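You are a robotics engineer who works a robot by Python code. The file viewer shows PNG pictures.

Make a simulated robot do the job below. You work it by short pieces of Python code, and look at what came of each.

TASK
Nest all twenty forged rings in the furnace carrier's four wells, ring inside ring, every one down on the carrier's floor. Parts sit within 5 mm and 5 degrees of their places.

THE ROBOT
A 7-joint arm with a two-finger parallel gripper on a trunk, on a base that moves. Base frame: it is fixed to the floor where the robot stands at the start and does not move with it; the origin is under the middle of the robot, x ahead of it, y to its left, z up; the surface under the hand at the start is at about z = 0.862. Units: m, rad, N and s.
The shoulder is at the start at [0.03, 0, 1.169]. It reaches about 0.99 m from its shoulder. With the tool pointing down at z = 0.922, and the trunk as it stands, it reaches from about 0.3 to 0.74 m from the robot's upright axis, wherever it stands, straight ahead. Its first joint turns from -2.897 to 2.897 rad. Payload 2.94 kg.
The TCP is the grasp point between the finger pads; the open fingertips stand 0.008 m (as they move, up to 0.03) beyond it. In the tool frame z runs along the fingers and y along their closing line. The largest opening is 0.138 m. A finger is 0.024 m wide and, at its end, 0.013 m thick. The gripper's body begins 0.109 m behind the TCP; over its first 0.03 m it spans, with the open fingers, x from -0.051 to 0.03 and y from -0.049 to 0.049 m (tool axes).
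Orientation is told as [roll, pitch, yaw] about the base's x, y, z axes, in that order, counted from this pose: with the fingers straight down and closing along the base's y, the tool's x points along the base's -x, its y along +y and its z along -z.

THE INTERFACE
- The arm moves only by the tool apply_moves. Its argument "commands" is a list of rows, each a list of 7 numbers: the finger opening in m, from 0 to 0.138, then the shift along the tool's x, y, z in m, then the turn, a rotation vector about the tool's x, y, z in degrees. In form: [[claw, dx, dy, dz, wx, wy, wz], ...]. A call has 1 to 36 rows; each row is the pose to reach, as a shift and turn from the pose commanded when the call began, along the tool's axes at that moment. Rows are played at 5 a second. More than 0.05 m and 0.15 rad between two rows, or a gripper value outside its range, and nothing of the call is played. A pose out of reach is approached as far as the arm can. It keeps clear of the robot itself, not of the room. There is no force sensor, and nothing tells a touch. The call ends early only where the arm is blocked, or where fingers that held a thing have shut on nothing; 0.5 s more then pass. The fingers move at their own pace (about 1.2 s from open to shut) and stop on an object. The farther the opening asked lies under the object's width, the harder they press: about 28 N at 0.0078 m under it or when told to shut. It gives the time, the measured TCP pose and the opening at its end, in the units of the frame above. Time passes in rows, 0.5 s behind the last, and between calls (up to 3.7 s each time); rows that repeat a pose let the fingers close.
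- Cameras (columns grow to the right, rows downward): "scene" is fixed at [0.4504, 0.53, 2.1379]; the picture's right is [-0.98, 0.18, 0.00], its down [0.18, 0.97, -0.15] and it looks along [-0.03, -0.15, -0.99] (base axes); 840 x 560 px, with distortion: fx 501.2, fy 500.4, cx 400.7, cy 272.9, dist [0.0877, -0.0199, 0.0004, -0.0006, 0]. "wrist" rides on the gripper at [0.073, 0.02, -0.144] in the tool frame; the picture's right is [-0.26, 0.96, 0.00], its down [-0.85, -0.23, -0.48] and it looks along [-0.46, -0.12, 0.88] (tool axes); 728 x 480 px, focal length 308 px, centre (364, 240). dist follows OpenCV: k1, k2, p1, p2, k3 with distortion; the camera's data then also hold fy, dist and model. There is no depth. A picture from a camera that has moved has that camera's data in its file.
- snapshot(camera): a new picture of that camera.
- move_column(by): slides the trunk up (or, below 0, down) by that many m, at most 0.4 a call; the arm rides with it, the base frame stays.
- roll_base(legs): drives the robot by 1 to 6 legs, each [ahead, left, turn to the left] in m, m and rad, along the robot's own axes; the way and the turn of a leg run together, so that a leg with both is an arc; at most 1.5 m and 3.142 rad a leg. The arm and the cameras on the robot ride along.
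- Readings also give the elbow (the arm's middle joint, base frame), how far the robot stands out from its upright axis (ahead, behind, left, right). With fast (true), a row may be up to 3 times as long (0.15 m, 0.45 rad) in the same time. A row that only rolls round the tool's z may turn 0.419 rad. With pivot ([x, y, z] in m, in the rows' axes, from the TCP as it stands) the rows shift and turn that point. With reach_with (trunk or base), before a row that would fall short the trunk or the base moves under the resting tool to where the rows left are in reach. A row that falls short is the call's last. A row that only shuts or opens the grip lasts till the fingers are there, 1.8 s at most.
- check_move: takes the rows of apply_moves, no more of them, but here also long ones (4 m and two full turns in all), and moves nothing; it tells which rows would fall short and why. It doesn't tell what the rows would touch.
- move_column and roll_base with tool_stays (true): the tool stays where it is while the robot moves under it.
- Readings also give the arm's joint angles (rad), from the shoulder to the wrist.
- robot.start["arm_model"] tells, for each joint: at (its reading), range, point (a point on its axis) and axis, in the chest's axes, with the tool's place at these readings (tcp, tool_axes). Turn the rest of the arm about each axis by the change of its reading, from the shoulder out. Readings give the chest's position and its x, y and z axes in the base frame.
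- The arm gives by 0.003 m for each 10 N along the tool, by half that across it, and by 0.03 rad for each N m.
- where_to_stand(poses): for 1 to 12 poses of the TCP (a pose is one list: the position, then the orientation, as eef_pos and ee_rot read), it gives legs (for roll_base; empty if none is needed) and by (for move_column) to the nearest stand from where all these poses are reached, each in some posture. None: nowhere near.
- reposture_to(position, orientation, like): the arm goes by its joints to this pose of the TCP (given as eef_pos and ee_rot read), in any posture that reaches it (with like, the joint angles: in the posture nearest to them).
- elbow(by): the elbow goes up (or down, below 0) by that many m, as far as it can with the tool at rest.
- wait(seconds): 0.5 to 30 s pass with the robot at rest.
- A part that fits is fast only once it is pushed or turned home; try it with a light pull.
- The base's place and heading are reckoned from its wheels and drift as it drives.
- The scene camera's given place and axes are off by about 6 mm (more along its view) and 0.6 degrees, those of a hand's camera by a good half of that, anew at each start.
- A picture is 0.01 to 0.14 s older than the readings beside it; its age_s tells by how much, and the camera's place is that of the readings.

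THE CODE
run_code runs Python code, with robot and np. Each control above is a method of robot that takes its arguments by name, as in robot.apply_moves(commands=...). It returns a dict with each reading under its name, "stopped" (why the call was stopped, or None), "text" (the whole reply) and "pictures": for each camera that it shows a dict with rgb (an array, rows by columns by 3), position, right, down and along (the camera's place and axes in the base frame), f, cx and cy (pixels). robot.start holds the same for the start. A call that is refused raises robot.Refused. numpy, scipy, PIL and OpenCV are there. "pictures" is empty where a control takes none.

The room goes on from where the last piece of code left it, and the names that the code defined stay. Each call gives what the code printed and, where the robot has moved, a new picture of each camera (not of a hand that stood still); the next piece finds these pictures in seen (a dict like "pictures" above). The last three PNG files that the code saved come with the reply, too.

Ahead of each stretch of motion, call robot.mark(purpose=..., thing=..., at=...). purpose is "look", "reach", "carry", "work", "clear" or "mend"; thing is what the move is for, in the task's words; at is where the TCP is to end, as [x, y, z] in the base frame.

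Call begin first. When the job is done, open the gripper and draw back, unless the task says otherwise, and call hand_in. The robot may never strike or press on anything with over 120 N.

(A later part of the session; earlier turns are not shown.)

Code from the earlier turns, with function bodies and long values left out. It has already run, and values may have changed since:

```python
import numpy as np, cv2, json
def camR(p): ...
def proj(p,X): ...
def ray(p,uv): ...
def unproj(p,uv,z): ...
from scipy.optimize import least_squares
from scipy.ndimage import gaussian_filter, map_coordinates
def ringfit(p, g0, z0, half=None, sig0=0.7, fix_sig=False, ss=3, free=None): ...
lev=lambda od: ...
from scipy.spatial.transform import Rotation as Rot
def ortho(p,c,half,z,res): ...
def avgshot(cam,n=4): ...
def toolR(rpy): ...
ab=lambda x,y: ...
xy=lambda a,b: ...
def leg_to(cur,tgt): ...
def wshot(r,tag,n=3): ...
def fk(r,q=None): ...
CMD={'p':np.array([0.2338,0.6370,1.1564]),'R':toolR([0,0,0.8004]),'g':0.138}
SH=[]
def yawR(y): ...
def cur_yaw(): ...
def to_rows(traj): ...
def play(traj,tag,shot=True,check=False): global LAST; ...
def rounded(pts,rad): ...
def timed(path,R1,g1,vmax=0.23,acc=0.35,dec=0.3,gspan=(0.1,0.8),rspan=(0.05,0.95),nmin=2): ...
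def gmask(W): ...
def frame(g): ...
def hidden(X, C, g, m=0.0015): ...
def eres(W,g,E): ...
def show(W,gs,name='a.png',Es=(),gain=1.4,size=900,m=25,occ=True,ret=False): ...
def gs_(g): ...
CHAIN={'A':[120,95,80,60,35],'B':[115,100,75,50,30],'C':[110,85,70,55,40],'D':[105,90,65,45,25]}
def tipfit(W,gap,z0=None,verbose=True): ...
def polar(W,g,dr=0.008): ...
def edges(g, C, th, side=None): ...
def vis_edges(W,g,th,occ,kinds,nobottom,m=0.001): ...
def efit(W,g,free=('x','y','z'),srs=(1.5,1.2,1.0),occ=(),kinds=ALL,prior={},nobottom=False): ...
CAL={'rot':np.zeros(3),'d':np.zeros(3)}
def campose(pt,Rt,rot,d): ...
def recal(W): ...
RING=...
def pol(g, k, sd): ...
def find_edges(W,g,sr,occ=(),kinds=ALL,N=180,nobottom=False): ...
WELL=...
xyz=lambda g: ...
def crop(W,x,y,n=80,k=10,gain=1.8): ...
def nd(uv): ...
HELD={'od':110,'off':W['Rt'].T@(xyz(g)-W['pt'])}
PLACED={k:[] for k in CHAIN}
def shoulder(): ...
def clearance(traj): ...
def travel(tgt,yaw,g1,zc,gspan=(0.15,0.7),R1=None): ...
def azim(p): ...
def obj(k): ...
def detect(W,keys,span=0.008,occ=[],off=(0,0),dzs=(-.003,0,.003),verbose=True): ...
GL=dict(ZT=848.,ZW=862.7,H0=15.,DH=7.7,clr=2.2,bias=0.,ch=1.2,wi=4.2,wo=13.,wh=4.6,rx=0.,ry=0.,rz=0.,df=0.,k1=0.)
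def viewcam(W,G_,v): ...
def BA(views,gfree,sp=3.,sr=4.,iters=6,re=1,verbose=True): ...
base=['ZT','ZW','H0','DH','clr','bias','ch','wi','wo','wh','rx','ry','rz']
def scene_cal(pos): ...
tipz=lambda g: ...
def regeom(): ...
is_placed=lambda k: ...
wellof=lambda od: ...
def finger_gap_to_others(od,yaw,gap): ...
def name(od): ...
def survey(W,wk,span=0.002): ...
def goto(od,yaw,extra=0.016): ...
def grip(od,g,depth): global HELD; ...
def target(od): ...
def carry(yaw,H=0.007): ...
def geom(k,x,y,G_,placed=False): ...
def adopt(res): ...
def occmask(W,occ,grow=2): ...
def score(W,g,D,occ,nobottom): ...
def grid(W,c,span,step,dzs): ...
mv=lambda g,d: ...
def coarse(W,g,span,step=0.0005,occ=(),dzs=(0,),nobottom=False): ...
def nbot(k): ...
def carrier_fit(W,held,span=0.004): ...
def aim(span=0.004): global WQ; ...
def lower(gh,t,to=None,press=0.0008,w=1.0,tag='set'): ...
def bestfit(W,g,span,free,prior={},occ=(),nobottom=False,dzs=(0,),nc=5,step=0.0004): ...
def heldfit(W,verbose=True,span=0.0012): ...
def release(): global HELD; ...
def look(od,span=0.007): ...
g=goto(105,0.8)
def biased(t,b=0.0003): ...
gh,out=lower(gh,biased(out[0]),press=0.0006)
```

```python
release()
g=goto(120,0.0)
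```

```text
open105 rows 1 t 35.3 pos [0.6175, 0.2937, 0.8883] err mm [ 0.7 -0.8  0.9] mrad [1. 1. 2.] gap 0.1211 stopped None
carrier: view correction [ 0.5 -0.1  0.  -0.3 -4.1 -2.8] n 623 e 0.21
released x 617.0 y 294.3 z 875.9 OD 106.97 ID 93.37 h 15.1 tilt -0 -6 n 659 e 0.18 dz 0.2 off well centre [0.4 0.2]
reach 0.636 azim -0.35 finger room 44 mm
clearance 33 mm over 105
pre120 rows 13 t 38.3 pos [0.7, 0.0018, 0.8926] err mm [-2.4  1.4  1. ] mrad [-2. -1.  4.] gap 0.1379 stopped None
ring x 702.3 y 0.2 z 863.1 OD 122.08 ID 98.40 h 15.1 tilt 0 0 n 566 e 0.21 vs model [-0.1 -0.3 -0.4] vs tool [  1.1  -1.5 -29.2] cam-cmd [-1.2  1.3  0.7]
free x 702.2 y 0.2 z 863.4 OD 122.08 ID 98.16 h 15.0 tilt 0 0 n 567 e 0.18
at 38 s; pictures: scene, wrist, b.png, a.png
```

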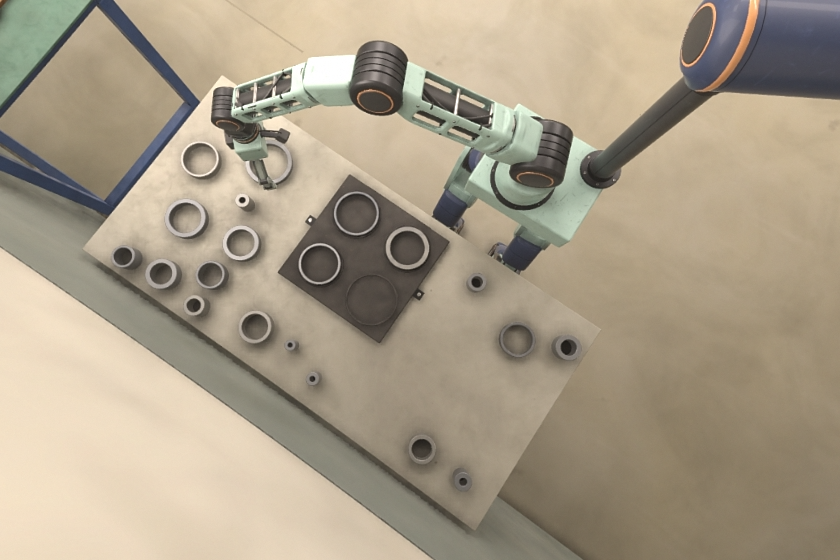

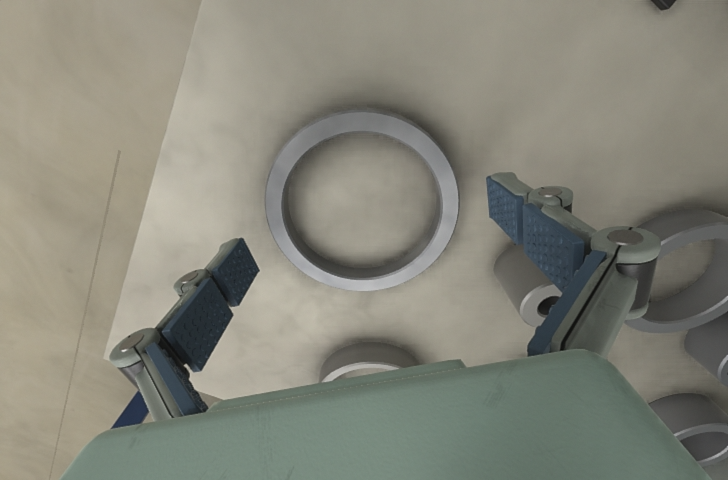

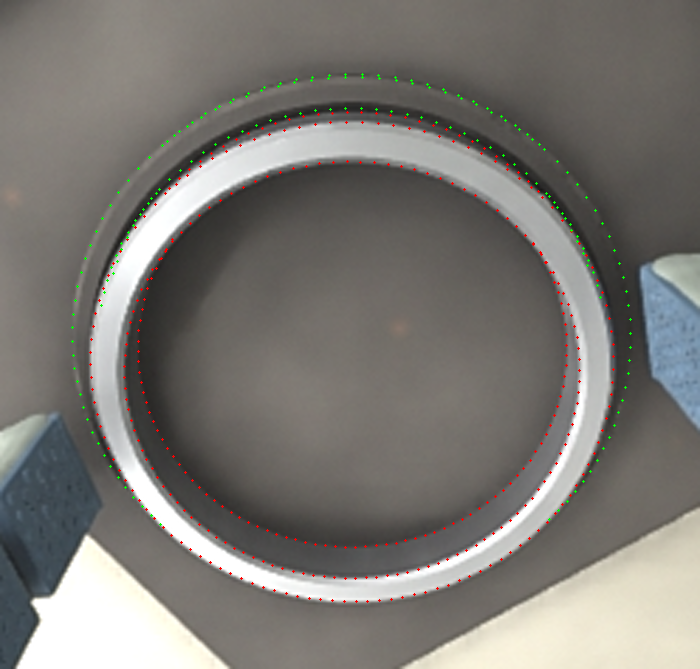

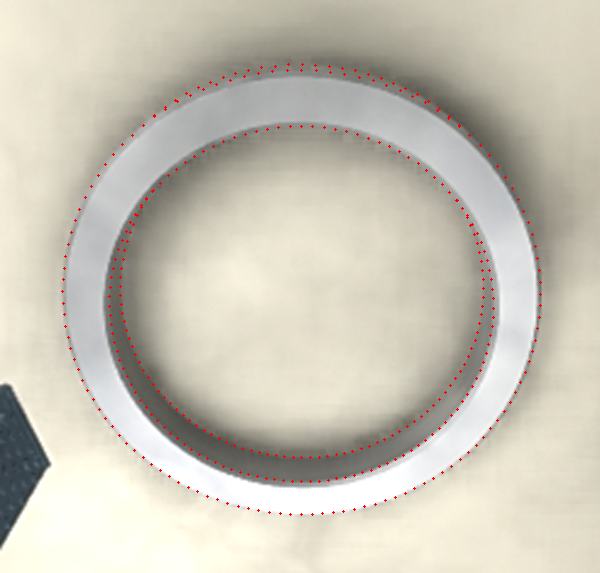

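```python
grip(120,g,0.0065)
gh,out=carry(0.5,H=0.006)
```

```text
grip120 rows 4 t 40.0 pos [0.7025, 0.0002, 0.8724] err mm [-1.   1.3  1.5] mrad [ 0. -3.  4.] gap 0.1218 stopped None
held x 701.0 y 0.1 z 863.4 OD 122.08 ID 98.40 h 15.1 tilt 1 1 n 659 e 0.19 in tool [ 0.6  -0.01  8.46]
depth 6.5 gap-D -0.28
reach 0.444 azim 0.45
clearance 33 mm over A
hov120 rows 16 t 43.5 pos [0.5065, 0.4094, 0.8941] err mm [ 1.2  0.2 -2. ] mrad [ 3. -1. -3.] gap 0.1218 stopped None
[0.623, 0.628, 0.326, 1.986, -0.347, 0.579, 0.241]
carrier: view correction [ 0.5 -1.2  0.1  4.   0.6  0.5] n 1231 e 0.26
held x 507.0 y 408.4 z 887.1 OD 122.08 ID 98.40 h 15.1 tilt 7 1 n 661 e 0.19 in tool [ 0.6  -0.    8.44]
tool-cmd [ 2.2 -0.6 -0.6]
   A x 504.7 y 408.8 z 866.5 OD 134.19 ID 123.46 h 6.0 tilt 0 0 n 142 e 0.19 shift [-0.  -0.1]
target - top [ -2.2   0.4 -20.6] target - bottom [-2.2  0.3 -5.5] over floor 11.5
at 44 s; pictures: scene, wrist, b.png, a.png
```

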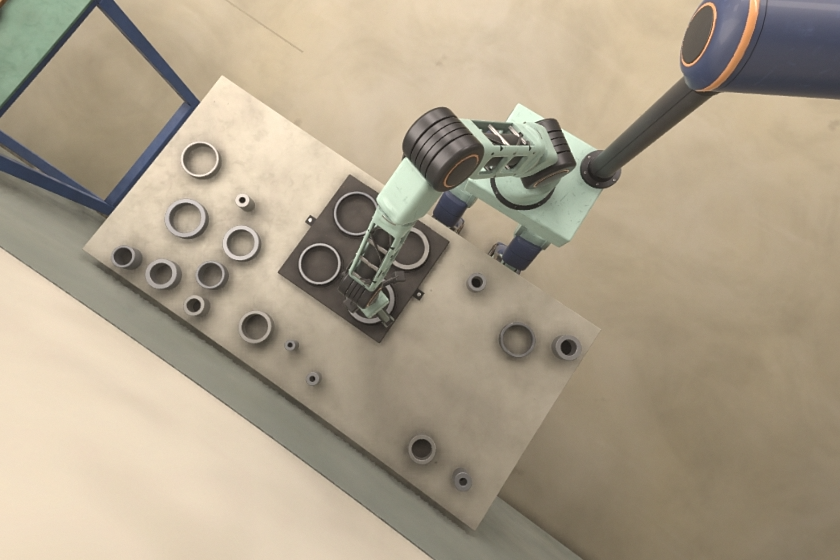

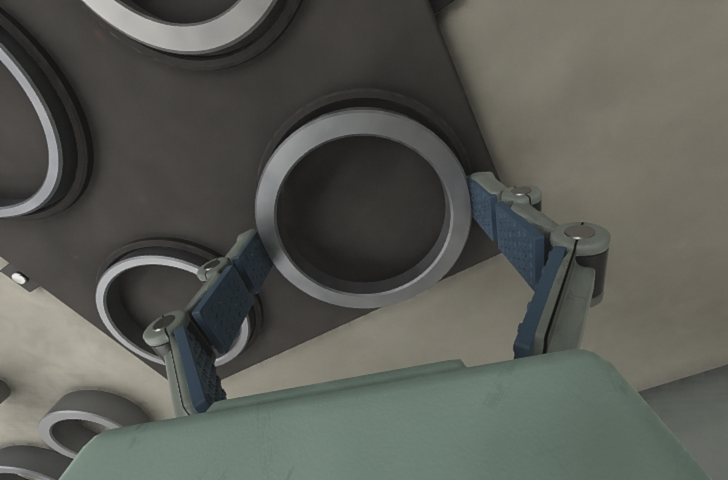

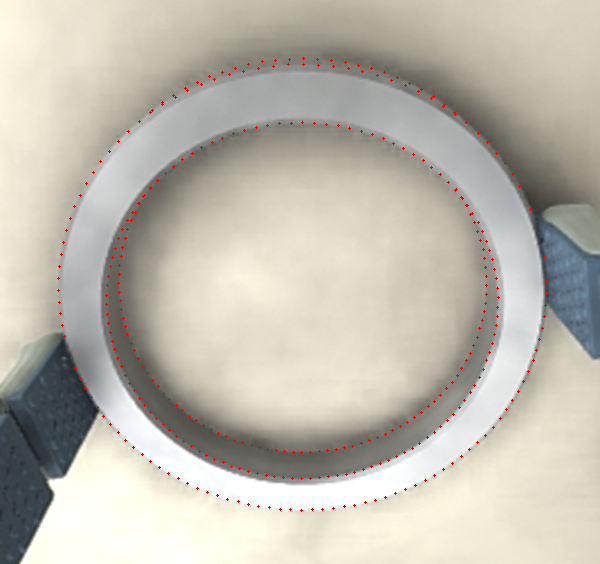

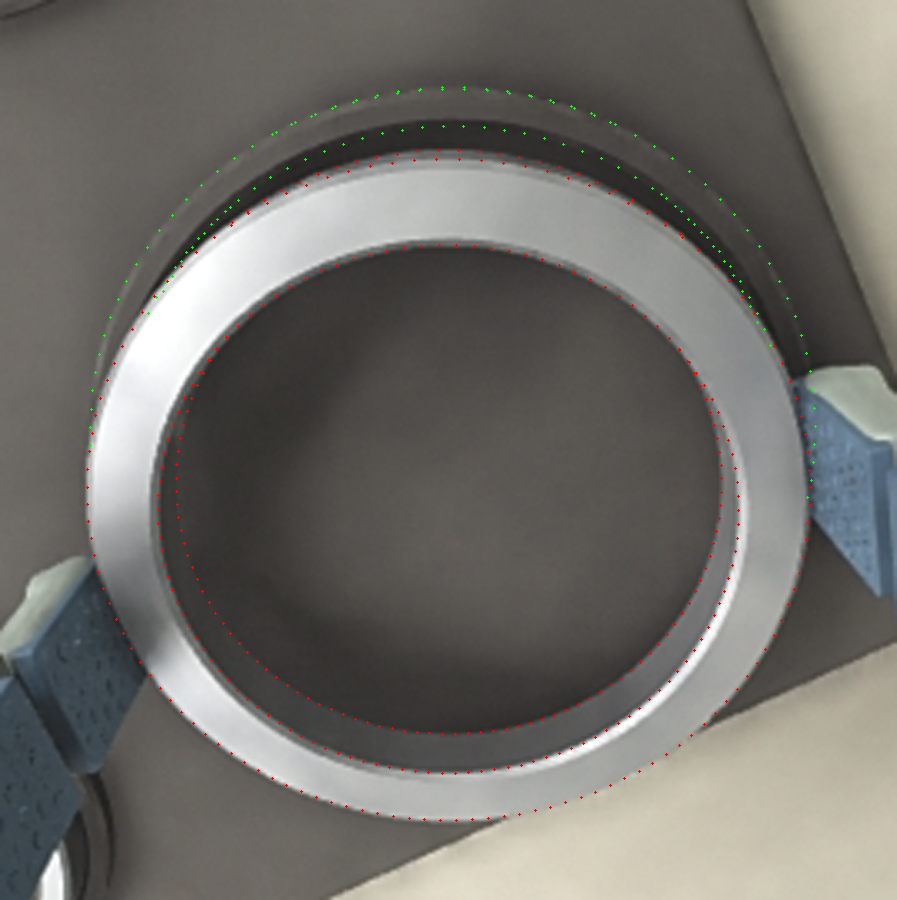

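```python
gh,out=lower(gh,out[0],press=0.0008)
```

```text
set120 rows 4 t 44.6 pos [0.5029, 0.4098, 0.8869] err mm [-0.2  0.3  3.1] mrad [ 9. -1. -3.] gap 0.1218 stopped None
carrier: view correction [ 1.3 -0.3  0.7  6.2 -1.6 -0.3] n 1207 e 0.31
held x 504.0 y 408.6 z 878.6 OD 122.08 ID 98.40 h 15.1 tilt -3 33 n 690 e 0.18 in tool [ 0.35 -0.03  8.46]
tool-cmd [ 1.2 -0.8  3.2]
   A x 504.7 y 408.8 z 866.5 OD 134.19 ID 123.46 h 6.0 tilt 0 0 n 104 e 0.18 shift [-0.  -0.1]
target - top [  0.8   0.2 -12.1] target - bottom [1.3 0.2 3.1] over floor 2.9
at 45 s; pictures: scene, wrist, a.png
```

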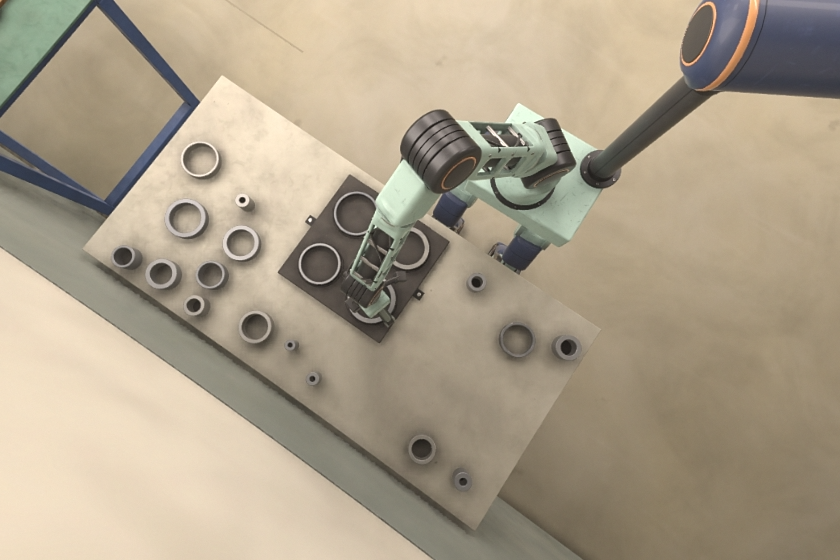

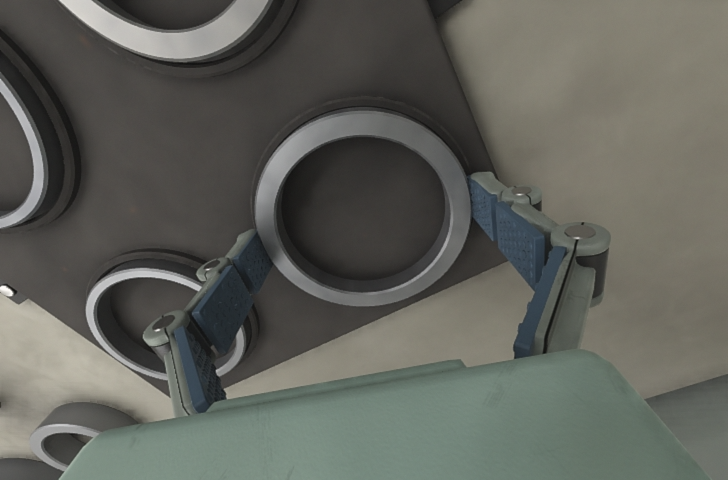

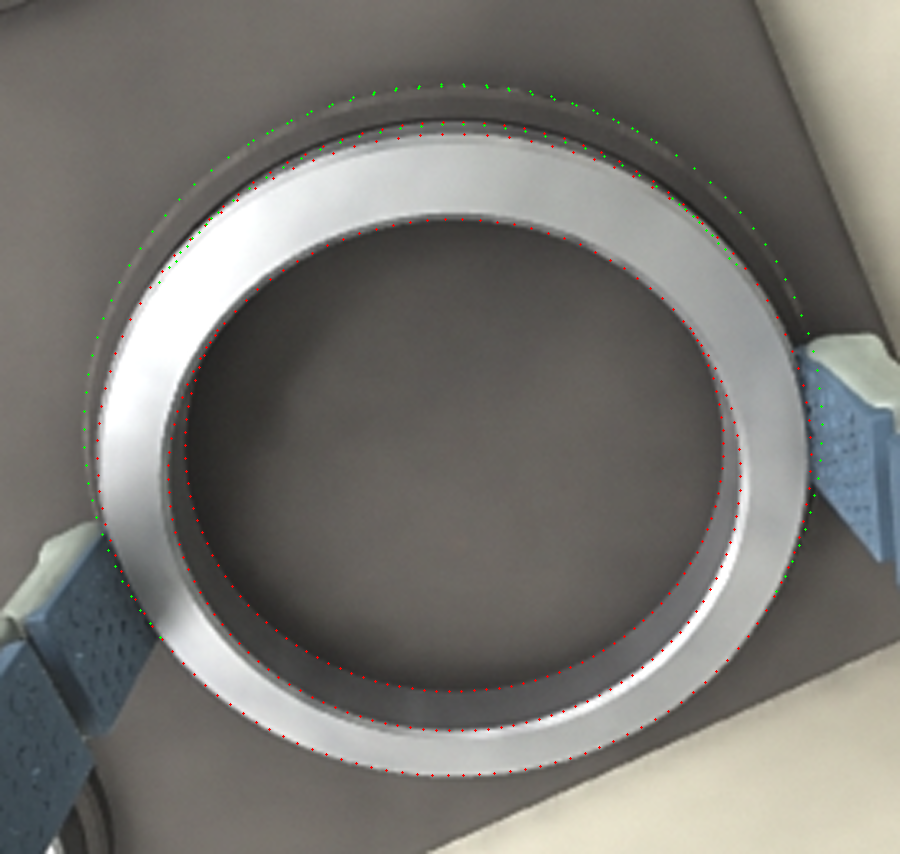

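```python
def nudge(dxy,up,dz=0.0,n=2):
    p=CMD['p']; d=np.r_[dxy,0]
    robot.mark(purpose='mend',thing=name(HELD['od']),at=(p+d+[0,0,dz]).tolist())
    tr=[(p+d+[0,0,up],CMD['R'],CMD['g'])]+[(p+d+[0,0,up+(dz-up)*k/n],CMD['R'],CMD['g']) for k in range(1,n+1)]
    play(tr,'nudge%d'%HELD['od']); return aim(0.003)
gh,out=nudge([0.0011,0.0002],0.0025)
```

```text
nudge120 rows 3 t 45.3 pos [0.5031, 0.4101, 0.887] err mm [-1.1  0.4  3.2] mrad [ 3. -3. -1.] gap 0.1218 stopped None
carrier: view correction [ 0.9  0.2  0.4  6.2 -0.7 -0.5] n 1195 e 0.34
held x 504.1 y 408.9 z 878.7 OD 122.08 ID 98.40 h 15.1 tilt -10 33 n 690 e 0.19 in tool [ 0.34 -0.02  8.47]
tool-cmd [ 0.3 -0.6  3.3]
   A x 504.8 y 408.8 z 866.5 OD 134.19 ID 123.46 h 6.0 tilt 0 0 n 119 e 0.20 shift [ 0.  -0.1]
target - top [  0.6  -0.2 -12.2] target - bottom [ 1.1 -0.   3. ] over floor 3.0
at 45 s; pictures: scene, wrist, a.png
```

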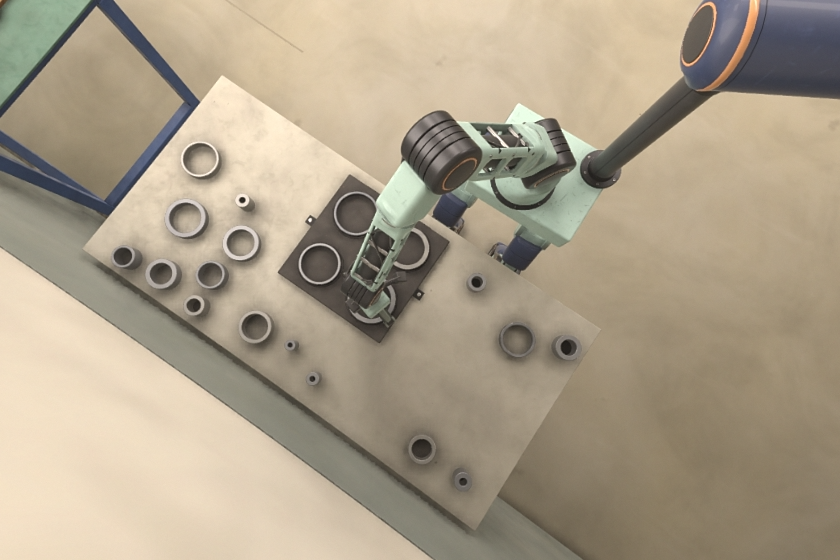

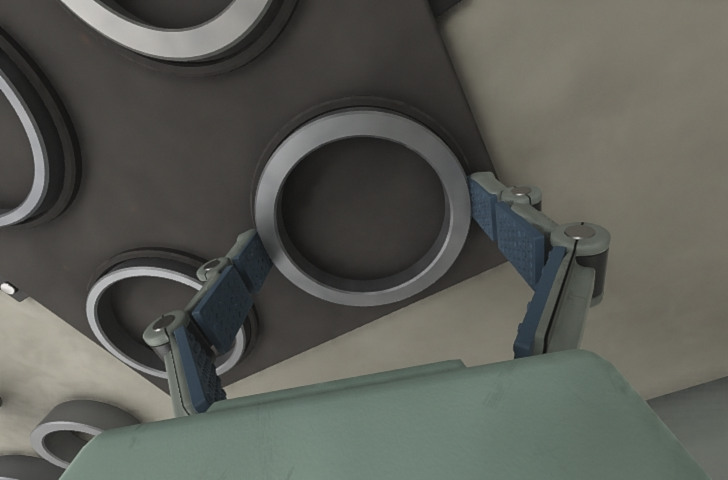

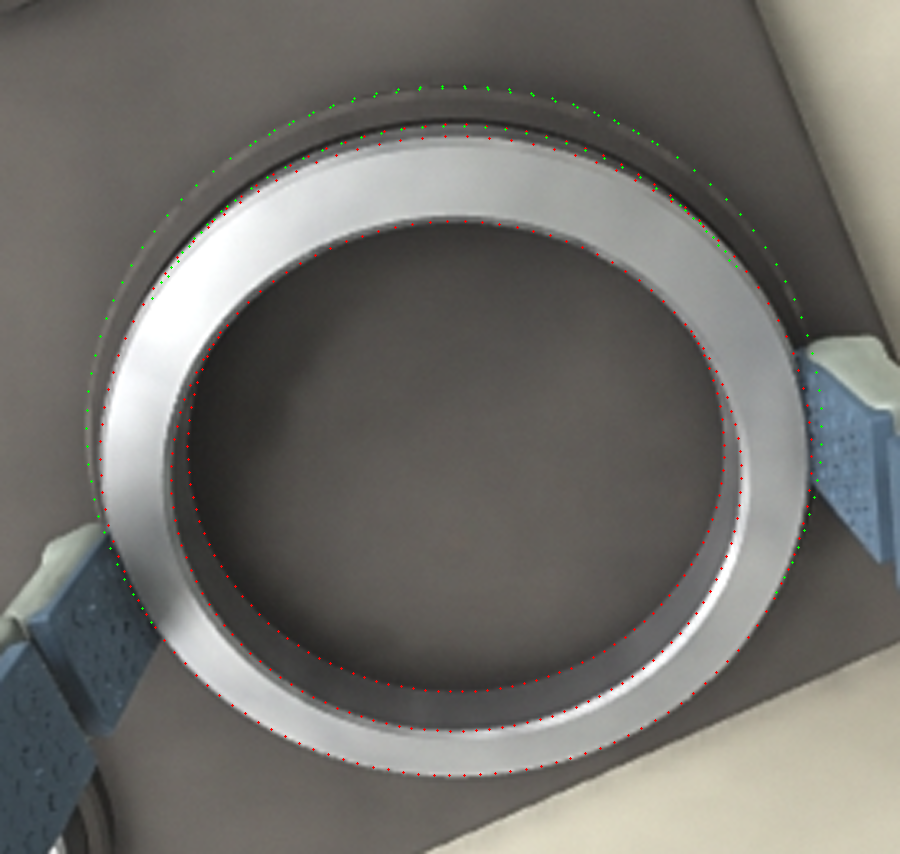

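```python
T={V['tag']:V for V in SH}
views=[V for V in SH if V.get('det')]
for V in views:
    V.setdefault('placed',{})
    if V['tag'].startswith('open') and V['tag']!='open110':
        od=int(V['tag'][4:]); V['det'].pop(od,None)
print([V['tag'] for V in views])
def refind(V,c_,k,g_):
    ks=[j for j in RING if V['placed'].get(j) and j!=k and RING[j]['z']>g_['z']+0.003]
    held=[V['held'][1]] if 'held' in V else (V.get('occ',[]) if V['tag'].endswith('110') else [])
    if isinstance(k,str): nb=(1,) if V['placed'].get(CHAIN[k][0]) else False
    elif not V['placed'].get(k): nb=False
    else:
        c=CHAIN[wellof(k)]; nb=True if k!=c[-1] and V['placed'].get(c[c.index(k)+1]) else (0,)
    return find_edges(dict(V,**c_),g_,1.0,held+[RING[j] for j in ks],nobottom=nb)
def BA(views,gfree,sp=0.8,sr=1.5,iters=4,re=1,verbose=True):
    G_=dict(GL); keys=sorted({(k,bool(W['placed'].get(k))) for W in views for k in W['det']},key=str)
    pos={k:np.median([xyz(W['det'][k[0]][0])[:2] for W in views if k[0] in W['det'] and bool(W['placed'].get(k[0]))==k[1]],0)*1e3 for k in keys}
    ng=len(gfree); x=np.r_[[G_[k] for k in gfree],np.concatenate([pos[k] for k in keys]),np.concatenate([W.get('q',np.zeros(6)) for W in views])]; ov=ng+2*len(keys)
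    for rep in range(re+1):
      for it in range(iters):
        Hm=np.eye(len(x))*1e-3; b=np.zeros(len(x)); errs={}
        for vi,W in enumerate(views):
            for k,(g,E) in W['det'].items():
                pl=bool(W['placed'].get(k)); ki=ng+2*keys.index((k,pl)); idx=np.r_[:ng,ki,ki+1,ov+6*vi:ov+6*vi+6]
                def mk(q):
                    Gq=dict(G_,**dict(zip(gfree,q[:ng]))); return viewcam(W,Gq,q[ng+2:]),geom(k,q[ng]/1e3,q[ng+1]/1e3,Gq,pl)
                if rep and it==0:
                    c_,g_=mk(x[idx]); E=refind(W,c_,k,g_); W['det'][k]=(g_,E)
                if not len(E): continue
                f=lambda q:eres(*mk(q),E)
                q=x[idx]; r0=f(q); J=np.stack([(f(q+1e-3*e)-r0)/1e-3 for e in np.eye(len(q))],1)
                w_=E[:,7]**2/(1+(r0/0.35)**2)
                Hm[np.ix_(idx,idx)]+=J.T@(J*w_[:,None]); b[idx]+=J.T@(w_*r0); errs[W['tag'],k]=round(float(np.median(abs(r0))*1.48),2)
            i=np.arange(6)+ov+6*vi; pw=1/np.r_[[sp]*3,[sr]*3]**2; Hm[i,i]+=pw; b[i]+=pw*x[i]
        x=x-np.linalg.solve(Hm,b)
    sd=np.sqrt(np.diag(np.linalg.inv(Hm)))
    G_.update(zip(gfree,map(float,x[:ng]))); pos={k:x[ng+2*i:ng+2*i+2] for i,k in enumerate(keys)}; vs=x[ov:].reshape(-1,6)
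    for W,v in zip(views,vs): W['q']=v
    print({k:'%.2f+-%.2f'%(G_[k],sd[i]) for i,k in enumerate(gfree)})
    if verbose:
        for W,v in zip(views,vs): print(W['tag'],v.round(1),'true-cmd',((W['pt']-W['cmd']['p'])*1e3+v[:3]).round(1),{k[1]:e for k,e in errs.items() if k[0]==W['tag'] and e>0.3})
    print({k:v.round(1).tolist() for k,v in pos.items()})
    return G_,pos,vs
res5=BA(views,base+['sc','wc'],re=2); adopt(res5)
for t in ('grip120','hov120','set120','nudge120','grip115','hov115','set115'):
    V=T[t]; Vq=dict(V,**viewcam(V,GL,V.get('q',np.zeros(6))))
    g=V['held'][1]; g=mv(g,V.get('q',np.zeros(6))[:3]/1e3); g,E=efit(Vq,g,('x','y','z','tx','ty'),srs=(1.3,1,1,1)); print(t,gs_(g))
gh,out=aim(0.002)
```

```text
['L1', 'pre110', 'grip110b', 'hov110', 'low110', 'set110', 'open110', 'pre115', 'hov115', 'set115', 'open115', 'pre105', 'hov105', 'set105', 'open105', 'pre120', 'hov120', 'set120', 'nudge120']
{'ZT': '848.77+-0.26', 'ZW': '866.79+-0.26', 'H0': '15.01+-0.04', 'DH': '7.89+-0.07', 'clr': '2.66+-0.15', 'bias': '1.38+-0.19', 'ch': '1.23+-0.01', 'wi': '2.70+-0.21', 'wo': '13.43+-0.21', 'wh': '5.74+-0.04', 'rx': '-4.37+-0.45', 'ry': '-1.63+-0.52', 'rz': '2.01+-0.90', 'sc': '5.31+-1.93', 'wc': '1.21+-0.02'}
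L1 [ 1.2 -0.4  0.6 -1.6 -0.4  0.9] true-cmd [0.6 0.8 0.3] {'A': 0.53, 'C': 0.53, 'D': 0.54, 115: 0.56, 105: 0.37, 85: 0.39, 45: 0.56, 65: 0.37}
pre110 [ 0.2 -1.1  0.1 -0.8  0.7  0.3] true-cmd [-0.4  1.   0.1] {110: 0.37}
grip110b [ 0.2  0.3 -0.2  0.  -0.2 -0.9] true-cmd [1.3 1.5 0.4] {}
hov110 [-0.5  1.3 -0.2 -0.9 -0.4 -0.2] true-cmd [ 1.2  0.4 -0.5] {}
low110 [-1.   0.5 -0.   0.2 -0.4 -0.6] true-cmd [1.2 1.  0.7] {}
set110 [-0.7  0.2  0.   0.3  0.5  1.8] true-cmd [0.8 1.6 3.2] {}
open110 [ 0.  -1.4 -0.4  0.2  0.1 -0. ] true-cmd [-0.1 -0.5  0.6] {}
pre115 [-2.4 -0.3  0.4 -0.3 -0.5 -0.3] true-cmd [ 1.  -0.7 -0. ] {}
hov115 [ 0.3 -0.1  0.3  0.7 -0.7 -0.5] true-cmd [ 1.3 -0.3  2.7] {}
set115 [ 0.   0.2 -0.5 -0.6  0.4  0.1] true-cmd [ 0.6 -0.5  4.7] {}
open115 [ 0.2  0.4  0.3 -0.8  0.5 -0.2] true-cmd [-0.5 -0.2  1.4] {}
pre105 [0.5 1.1 0.1 0.5 0.3 0. ] true-cmd [-0.5  0.2  0.3] {}
hov105 [ 0.1  0.1 -0.1  0.2  0.2 -0.7] true-cmd [ 0.1 -0.1  1.5] {}
set105 [ 0.8  0.2 -0.2 -0.3 -0.1 -0.1] true-cmd [ 0.3 -0.   2.2] {}
open105 [ 0.1 -0.1 -0.2  0.2 -0.2 -1.6] true-cmd [0.1 0.  1.1] {}
pre120 [-0.5  0.3  0.3 -0.  -0.6 -0. ] true-cmd [-1.7  1.6  1. ] {}
hov120 [ 0.1 -1.1 -0.3  0.2  1.3  1.1] true-cmd [ 1.8 -0.5 -1. ] {'C': 0.36}
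set120 [ 0.8 -0.3  0.1  1.1 -1.   0.5] true-cmd [ 0.8 -0.8  2.6] {'C': 0.36}
nudge120 [ 0.5  0.2 -0.2  1.2 -0.3  0.3] true-cmd [-0.2 -0.6  2.7] {}
{('A', False): [504.2, 408.8], ('B', False): [501.3, 182.4], ('C', False): [389.6, 297.1], ('D', False): [616.0, 294.1], (105, False): [534.2, 635.5], (105, True): [616.2, 294.5], (110, False): [274.9, 727.2], (110, True): [389.2, 297.0], (115, False): [347.2, 550.1], (115, True): [500.7, 182.7], (120, False): [701.7, 0.5], (40, False): [370.5, 872.5], (45, False): [235.5, 419.5], (65, False): [450.8, 787.5], (85, False): [164.7, 577.5]}
grip120 x 701.0 y 0.1 z 863.4 OD 122.08 ID 98.40 h 15.1 tilt 1 1 n 659 e 0.19
hov120 x 506.5 y 408.4 z 886.7 OD 122.08 ID 98.40 h 15.1 tilt 3 2 n 660 e 0.18
set120 x 503.5 y 408.6 z 878.0 OD 122.08 ID 98.40 h 15.1 tilt -9 34 n 690 e 0.18
nudge120 x 503.7 y 408.9 z 878.1 OD 122.08 ID 98.40 h 15.1 tilt -15 34 n 691 e 0.18
grip115 x 346.9 y 550.9 z 864.4 OD 116.96 ID 103.33 h 15.2 tilt -1 -1 n 660 e 0.18
hov115 x 501.7 y 180.5 z 890.4 OD 117.04 ID 103.44 h 15.1 tilt 1 0 n 653 e 0.19
set115 x 501.0 y 182.4 z 877.4 OD 117.04 ID 103.44 h 15.1 tilt -9 29 n 688 e 0.19
carrier: view correction [ 0.5  0.2 -0.1  2.1 -0.   0.2] n 1168 e 0.18
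held x 503.6 y 408.9 z 878.5 OD 122.02 ID 98.16 h 15.0 tilt -14 34 n 688 e 0.18 in tool [0.43 0.01 8.22]
tool-cmd [-0.2 -0.6  2.9]
   A x 504.2 y 408.7 z 866.8 OD 134.07 ID 123.34 h 5.7 tilt 0 0 n 113 e 0.18 shift [ 0.  -0.1]
target - top [  0.6  -0.2 -11.7] target - bottom [ 1.2 -0.   3.3] over floor 2.4
at 45 s; pictures: a.png
```

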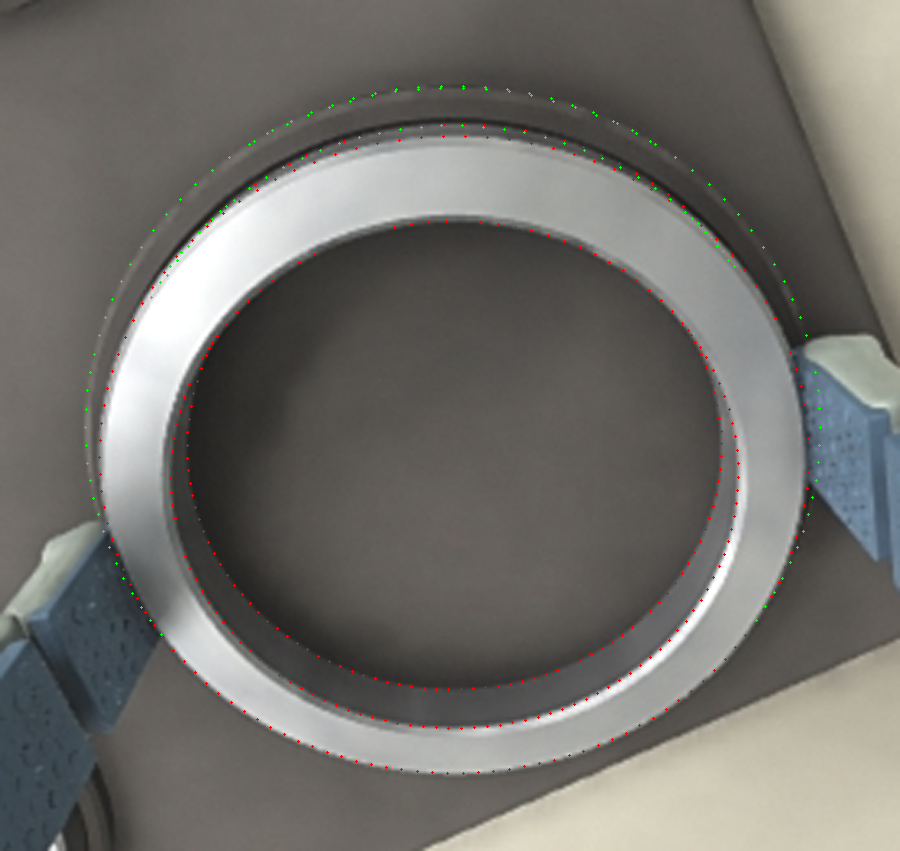

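```python
def nudge(dxy,up,dz=0.0,n=2):
    p=CMD['p']; d=np.r_[dxy,0]
    robot.mark(purpose='mend',thing=name(HELD['od']),at=(p+d+[0,0,dz]).tolist())
    tr=[(p+d*0.3+[0,0,up],CMD['R'],CMD['g']),(p+d+[0,0,up],CMD['R'],CMD['g'])]+[(p+d+[0,0,up+(dz-up)*k/n],CMD['R'],CMD['g']) for k in range(1,n+1)]
    play(tr,'nudge%d'%HELD['od']); return aim(0.003)
gh,out=nudge([0.0011,0.0004],0.004,dz=0.0005)
```

```text
nudge120 rows 4 t 46.4 pos [0.5055, 0.4105, 0.8843] err mm [ 0.2  0.4 -0. ] mrad [ 2. -2. -2.] gap 0.1218 stopped None
carrier: view correction [ 0.6 -1.2  1.   2.8 -0.9  0.7] n 1240 e 0.18
held x 504.7 y 409.4 z 877.6 OD 122.02 ID 98.16 h 15.0 tilt -7 22 n 682 e 0.18 in tool [0.53 0.01 8.21]
tool-cmd [-0.1 -0.5  1.5]
   A x 504.2 y 408.7 z 866.8 OD 134.07 ID 123.34 h 5.7 tilt 0 0 n 166 e 0.17 shift [ 0.  -0.1]
target - top [ -0.5  -0.7 -10.8] target - bottom [-0.2 -0.6  4.2] over floor 1.5
at 46 s; pictures: scene, wrist, a.png
```

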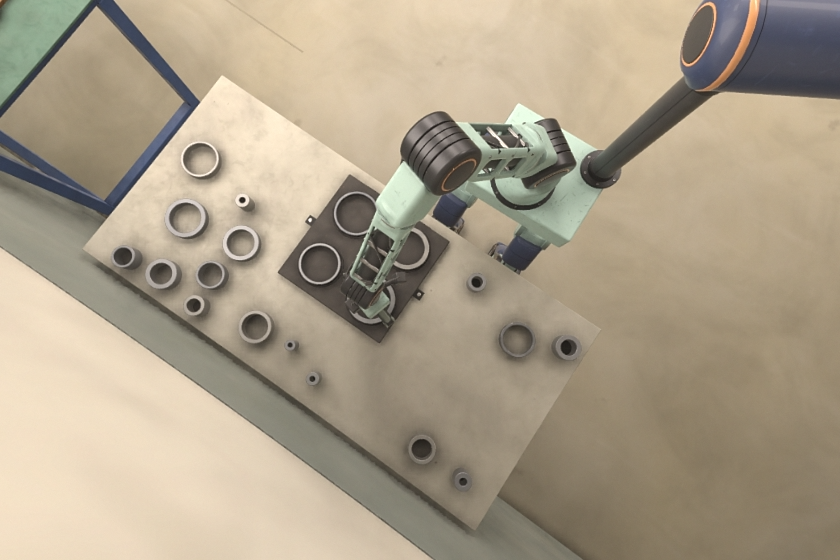

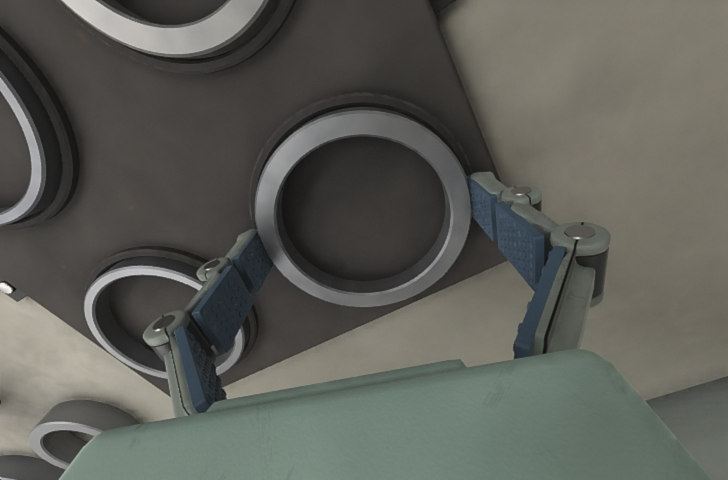

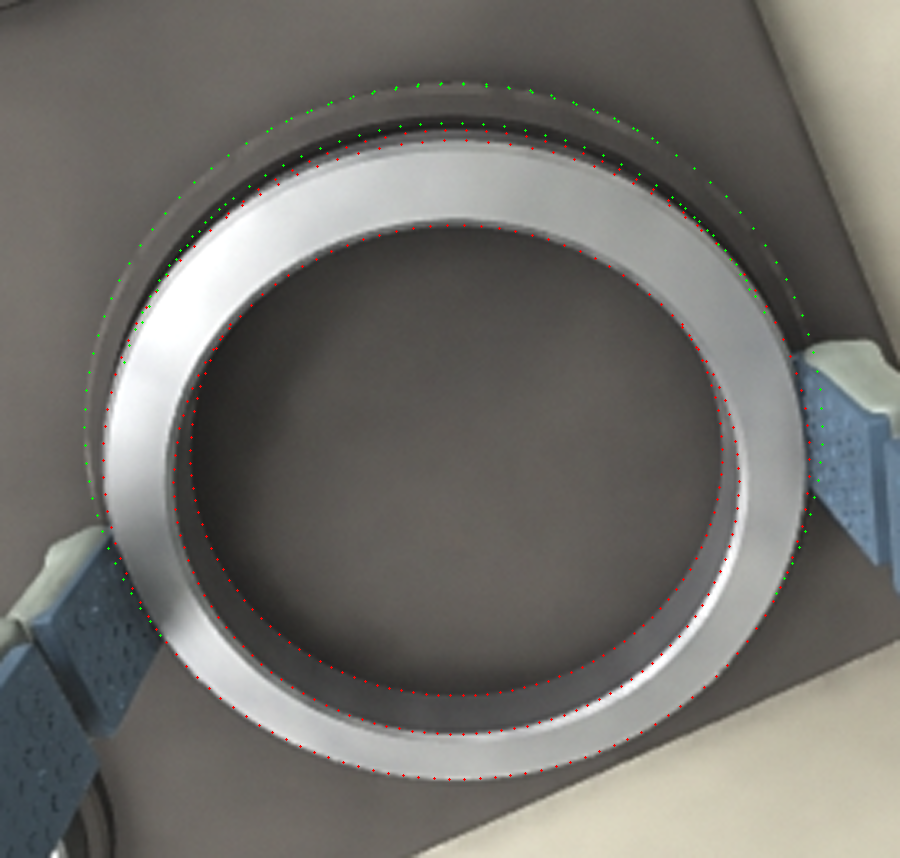

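```python
def timed(path,R1,g1,vmax=0.23,acc=0.35,dec=0.3,gspan=(0.1,0.8),rspan=(0.05,0.95),nmin=2,tail=None):
    sl=np.r_[0,np.cumsum(np.linalg.norm(np.diff(path,axis=0),axis=1))]; L=sl[-1]
    ss_=np.linspace(0,L,4001); sm=(ss_[1:]+ss_[:-1])/2
    v=np.minimum(vmax,np.minimum(np.sqrt(2*acc*sm),np.sqrt(2*dec*(L-sm))))
    if HELD and L>0.1: v=np.minimum(v,0.008+2.6*(L-sm))
    tt=np.r_[0,np.cumsum(np.diff(ss_)/v)]
    rv=Rot.from_matrix(R1@CMD['R'].T).as_rotvec()
    n=max(nmin,int(np.ceil(tt[-1]/0.2)))
    sst=lambda x:(lambda u:0.5*u+0.5*u*u*(3-2*u))(np.clip(x,0,1))
    while True:
        sk=np.interp(np.arange(n+1)/n*tt[-1],tt,ss_); fr=sst((sk/L-rspan[0])/(rspan[1]-rspan[0]))
        if np.max(np.diff(fr))*np.linalg.norm(rv)<0.145: break
        n+=1
    fg=np.clip((sk/L-gspan[0])/(gspan[1]-gspan[0]),0,1)
    gs=CMD['g']+(g1-CMD['g'])*fg; last=CMD['g']
    for k in range(n+1):
        if abs(gs[k]-g1)<0.0035 and fg[k]>0: gs[k]=g1
        elif abs(gs[k]-last)<0.0035: gs[k]=last
        last=gs[k]
    return [(np.array([np.interp(sk[k],sl,path[:,j]) for j in range(3)]),Rot.from_rotvec(rv*fr[k]).as_matrix()@CMD['R'],gs[k]) for k in range(1,n+1)]
def tipfit(W):
    gap=W['r']['finger_gap']; WT_=campose(np.zeros(3),np.eye(3),CAL['rot'],np.zeros(3)); im=cv2.GaussianBlur(W['rgb'],(0,0),0.6)
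    def pts(q):
        L=np.array([(t,q[0]+sg*gap/2,q[1]) for sg in(-1,1) for t in np.linspace(-.008,.008,14)]); uv=proj(WT_,L); tg=proj(WT_,L+[1e-4,0,0])-uv
        n=np.c_[tg[:,1],-tg[:,0]]; n/=np.linalg.norm(n,axis=1)[:,None]; n*=np.sign(((proj(WT_,L-1e-4*np.sign(L)*[0,1,0])-uv)*n).sum(1))[:,None]; return uv,n
    q=np.array([0,tipz(gap)])
    for it in range(2):
        uv,n=pts(q); ds=np.arange(-3,3.01,.1); U=uv[:,None]+n[:,None]*ds[None,:,None]
        pr=map_coordinates(im[...,0],[U[...,1],U[...,0]],order=3,prefilter=False); gr=pr[:,10:]-pr[:,:-10]; ob=uv+n*ds[5:-5][gr.argmax(1)][:,None]
        q=least_squares(lambda q:((pts(q/1e3)[0]-ob)*n).sum(1),q*1e3,loss='soft_l1',f_scale=0.3).x/1e3
    print('tips gap %.1f y %.2f z %.2f model %.2f'%(gap*1e3,q[0]*1e3,q[1]*1e3,tipz(gap)*1e3)); return gap,q[1]
release()
g=goto(85,1.15)
TP=[tipfit(V) for V in SH if V['tag'].startswith('pre')]
```

```text
open120 rows 1 t 47.2 pos [0.5058, 0.4107, 0.8844] err mm [0.5 0.6 0.1] mrad [ 2. -2. -2.] gap 0.1364 stopped None
carrier: view correction [ 0.7 -1.2  1.1  3.3 -0.7  0.7] n 1210 e 0.18
released x 504.6 y 409.2 z 876.3 OD 122.02 ID 98.16 h 15.0 tilt 2 0 n 670 e 0.18 dz 0.2 off well centre [0.4 0.5]
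reach 0.366 azim 1.41 finger room 23 mm
clearance 40 mm over 120
pre85 rows 15 t 50.6 pos [0.1635, 0.578, 0.914] err mm [-1.2  0.5  1.1] mrad [-1.  0. -1.] gap 0.1028 stopped None
ring x 164.5 y 576.5 z 871.4 OD 86.83 ID 73.03 h 22.9 tilt 0 0 n 595 e 0.17 vs model [-0.2 -1.  -0.3] vs tool [ -0.5  -0.3 -42.1] cam-cmd [ 0.3 -0.7  0.6]
free x 164.5 y 576.5 z 871.2 OD 86.83 ID 73.13 h 22.9 tilt 0 0 n 603 e 0.17
tips gap 130.2 y 0.02 z 11.88 model 11.70
tips gap 132.6 y 0.02 z 10.36 model 10.64
tips gap 123.4 y 0.01 z 14.47 model 14.47
tips gap 137.9 y 0.03 z 7.62 model 8.15
tips gap 102.8 y 0.07 z 20.62 model 21.23
at 51 s; pictures: scene, wrist, b.png, a.png
```

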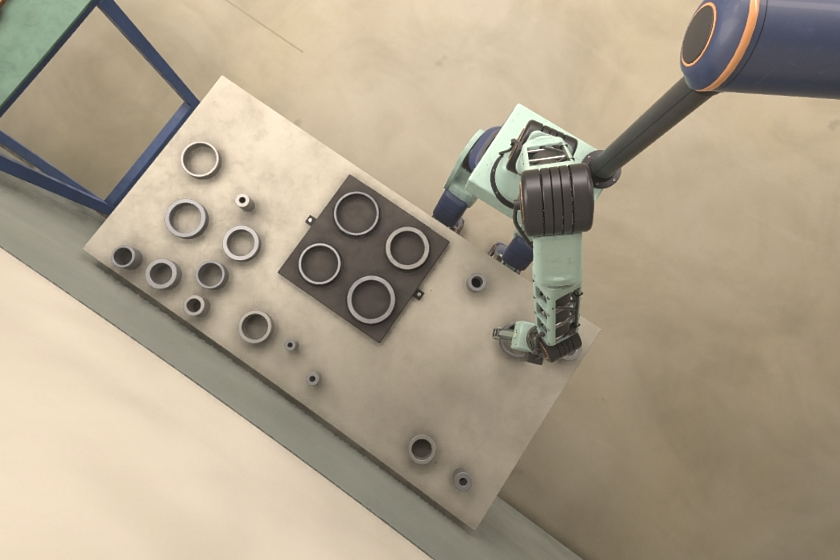

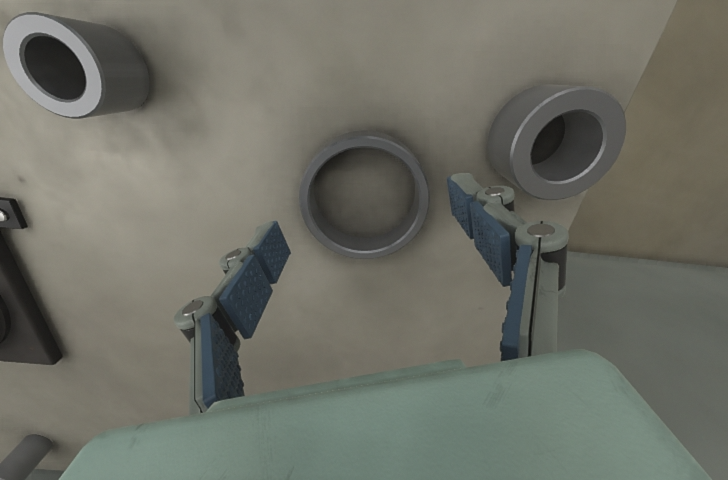

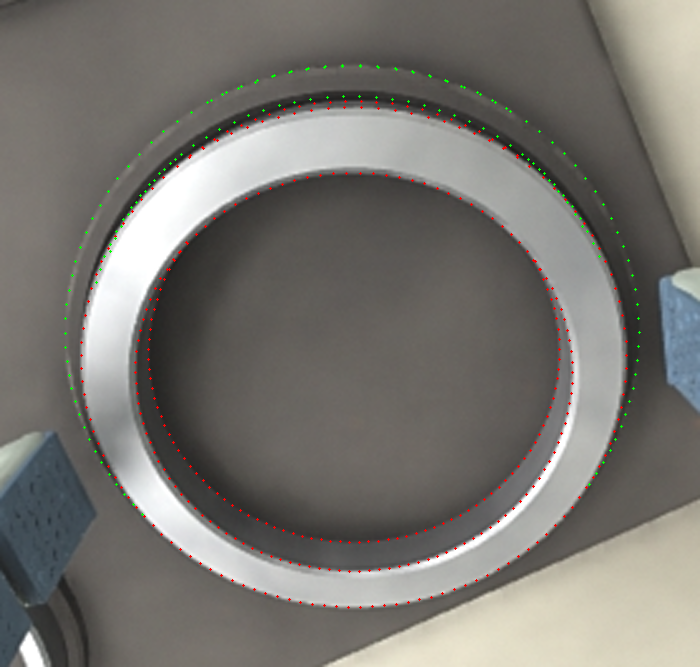

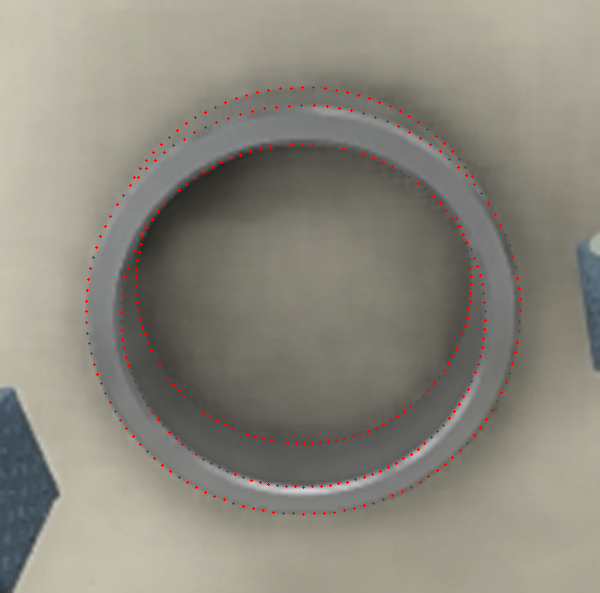

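```python
tipz=lambda g:0.008+np.sqrt(0.08**2-(g/2-0.014)**2)-0.058
grip(85,g,0.006)
gh,out=carry(0.5,H=0.003)
```

```text
grip85 rows 5 t 52.8 pos [0.1643, 0.5786, 0.8896] err mm [0.1 1.4 0.5] mrad [-1. -1.  1.] gap 0.0866 stopped None
held x 164.1 y 579.0 z 871.5 OD 86.83 ID 73.03 h 22.9 tilt -1 -0 n 608 e 0.18 in tool [-0.12  0.07 18.16]
depth 6.2 gap-D -0.23
reach 0.295 azim 0.28
clearance 29 mm over 110
hov85 rows 17 t 56.5 pos [0.3893, 0.2956, 0.9207] err mm [ 0.2 -1.3  0.6] mrad [-4. -2.  2.] gap 0.0866 stopped None
[0.798, 0.293, 0.293, 2.478, -0.23, 0.389, -0.005]
carrier: view correction [ 1.4  2.2 -1.2 -5.6 -0.7 -5.1] n 1329 e 0.26
held x 390.0 y 297.1 z 902.1 OD 86.83 ID 73.03 h 22.9 tilt -12 1 n 633 e 0.18 in tool [-0.13  0.11 18.33]
tool-cmd [0.8 0.3 0.3]
   110 x 388.8 y 297.0 z 876.1 OD 111.97 ID 88.11 h 15.0 tilt 0 0 n 177 e 0.70 shift [-0.3  0. ]
   C x 389.4 y 297.3 z 866.8 OD 124.01 ID 113.28 h 5.7 tilt 0 0 n 80 e 0.49 shift [-0.2  0.2]
target - top [ -1.1  -0.1 -26. ] target - bottom [-1.1  0.2 -3.1] over floor 18.2
at 57 s; pictures: scene, wrist, b.png, a.png
```

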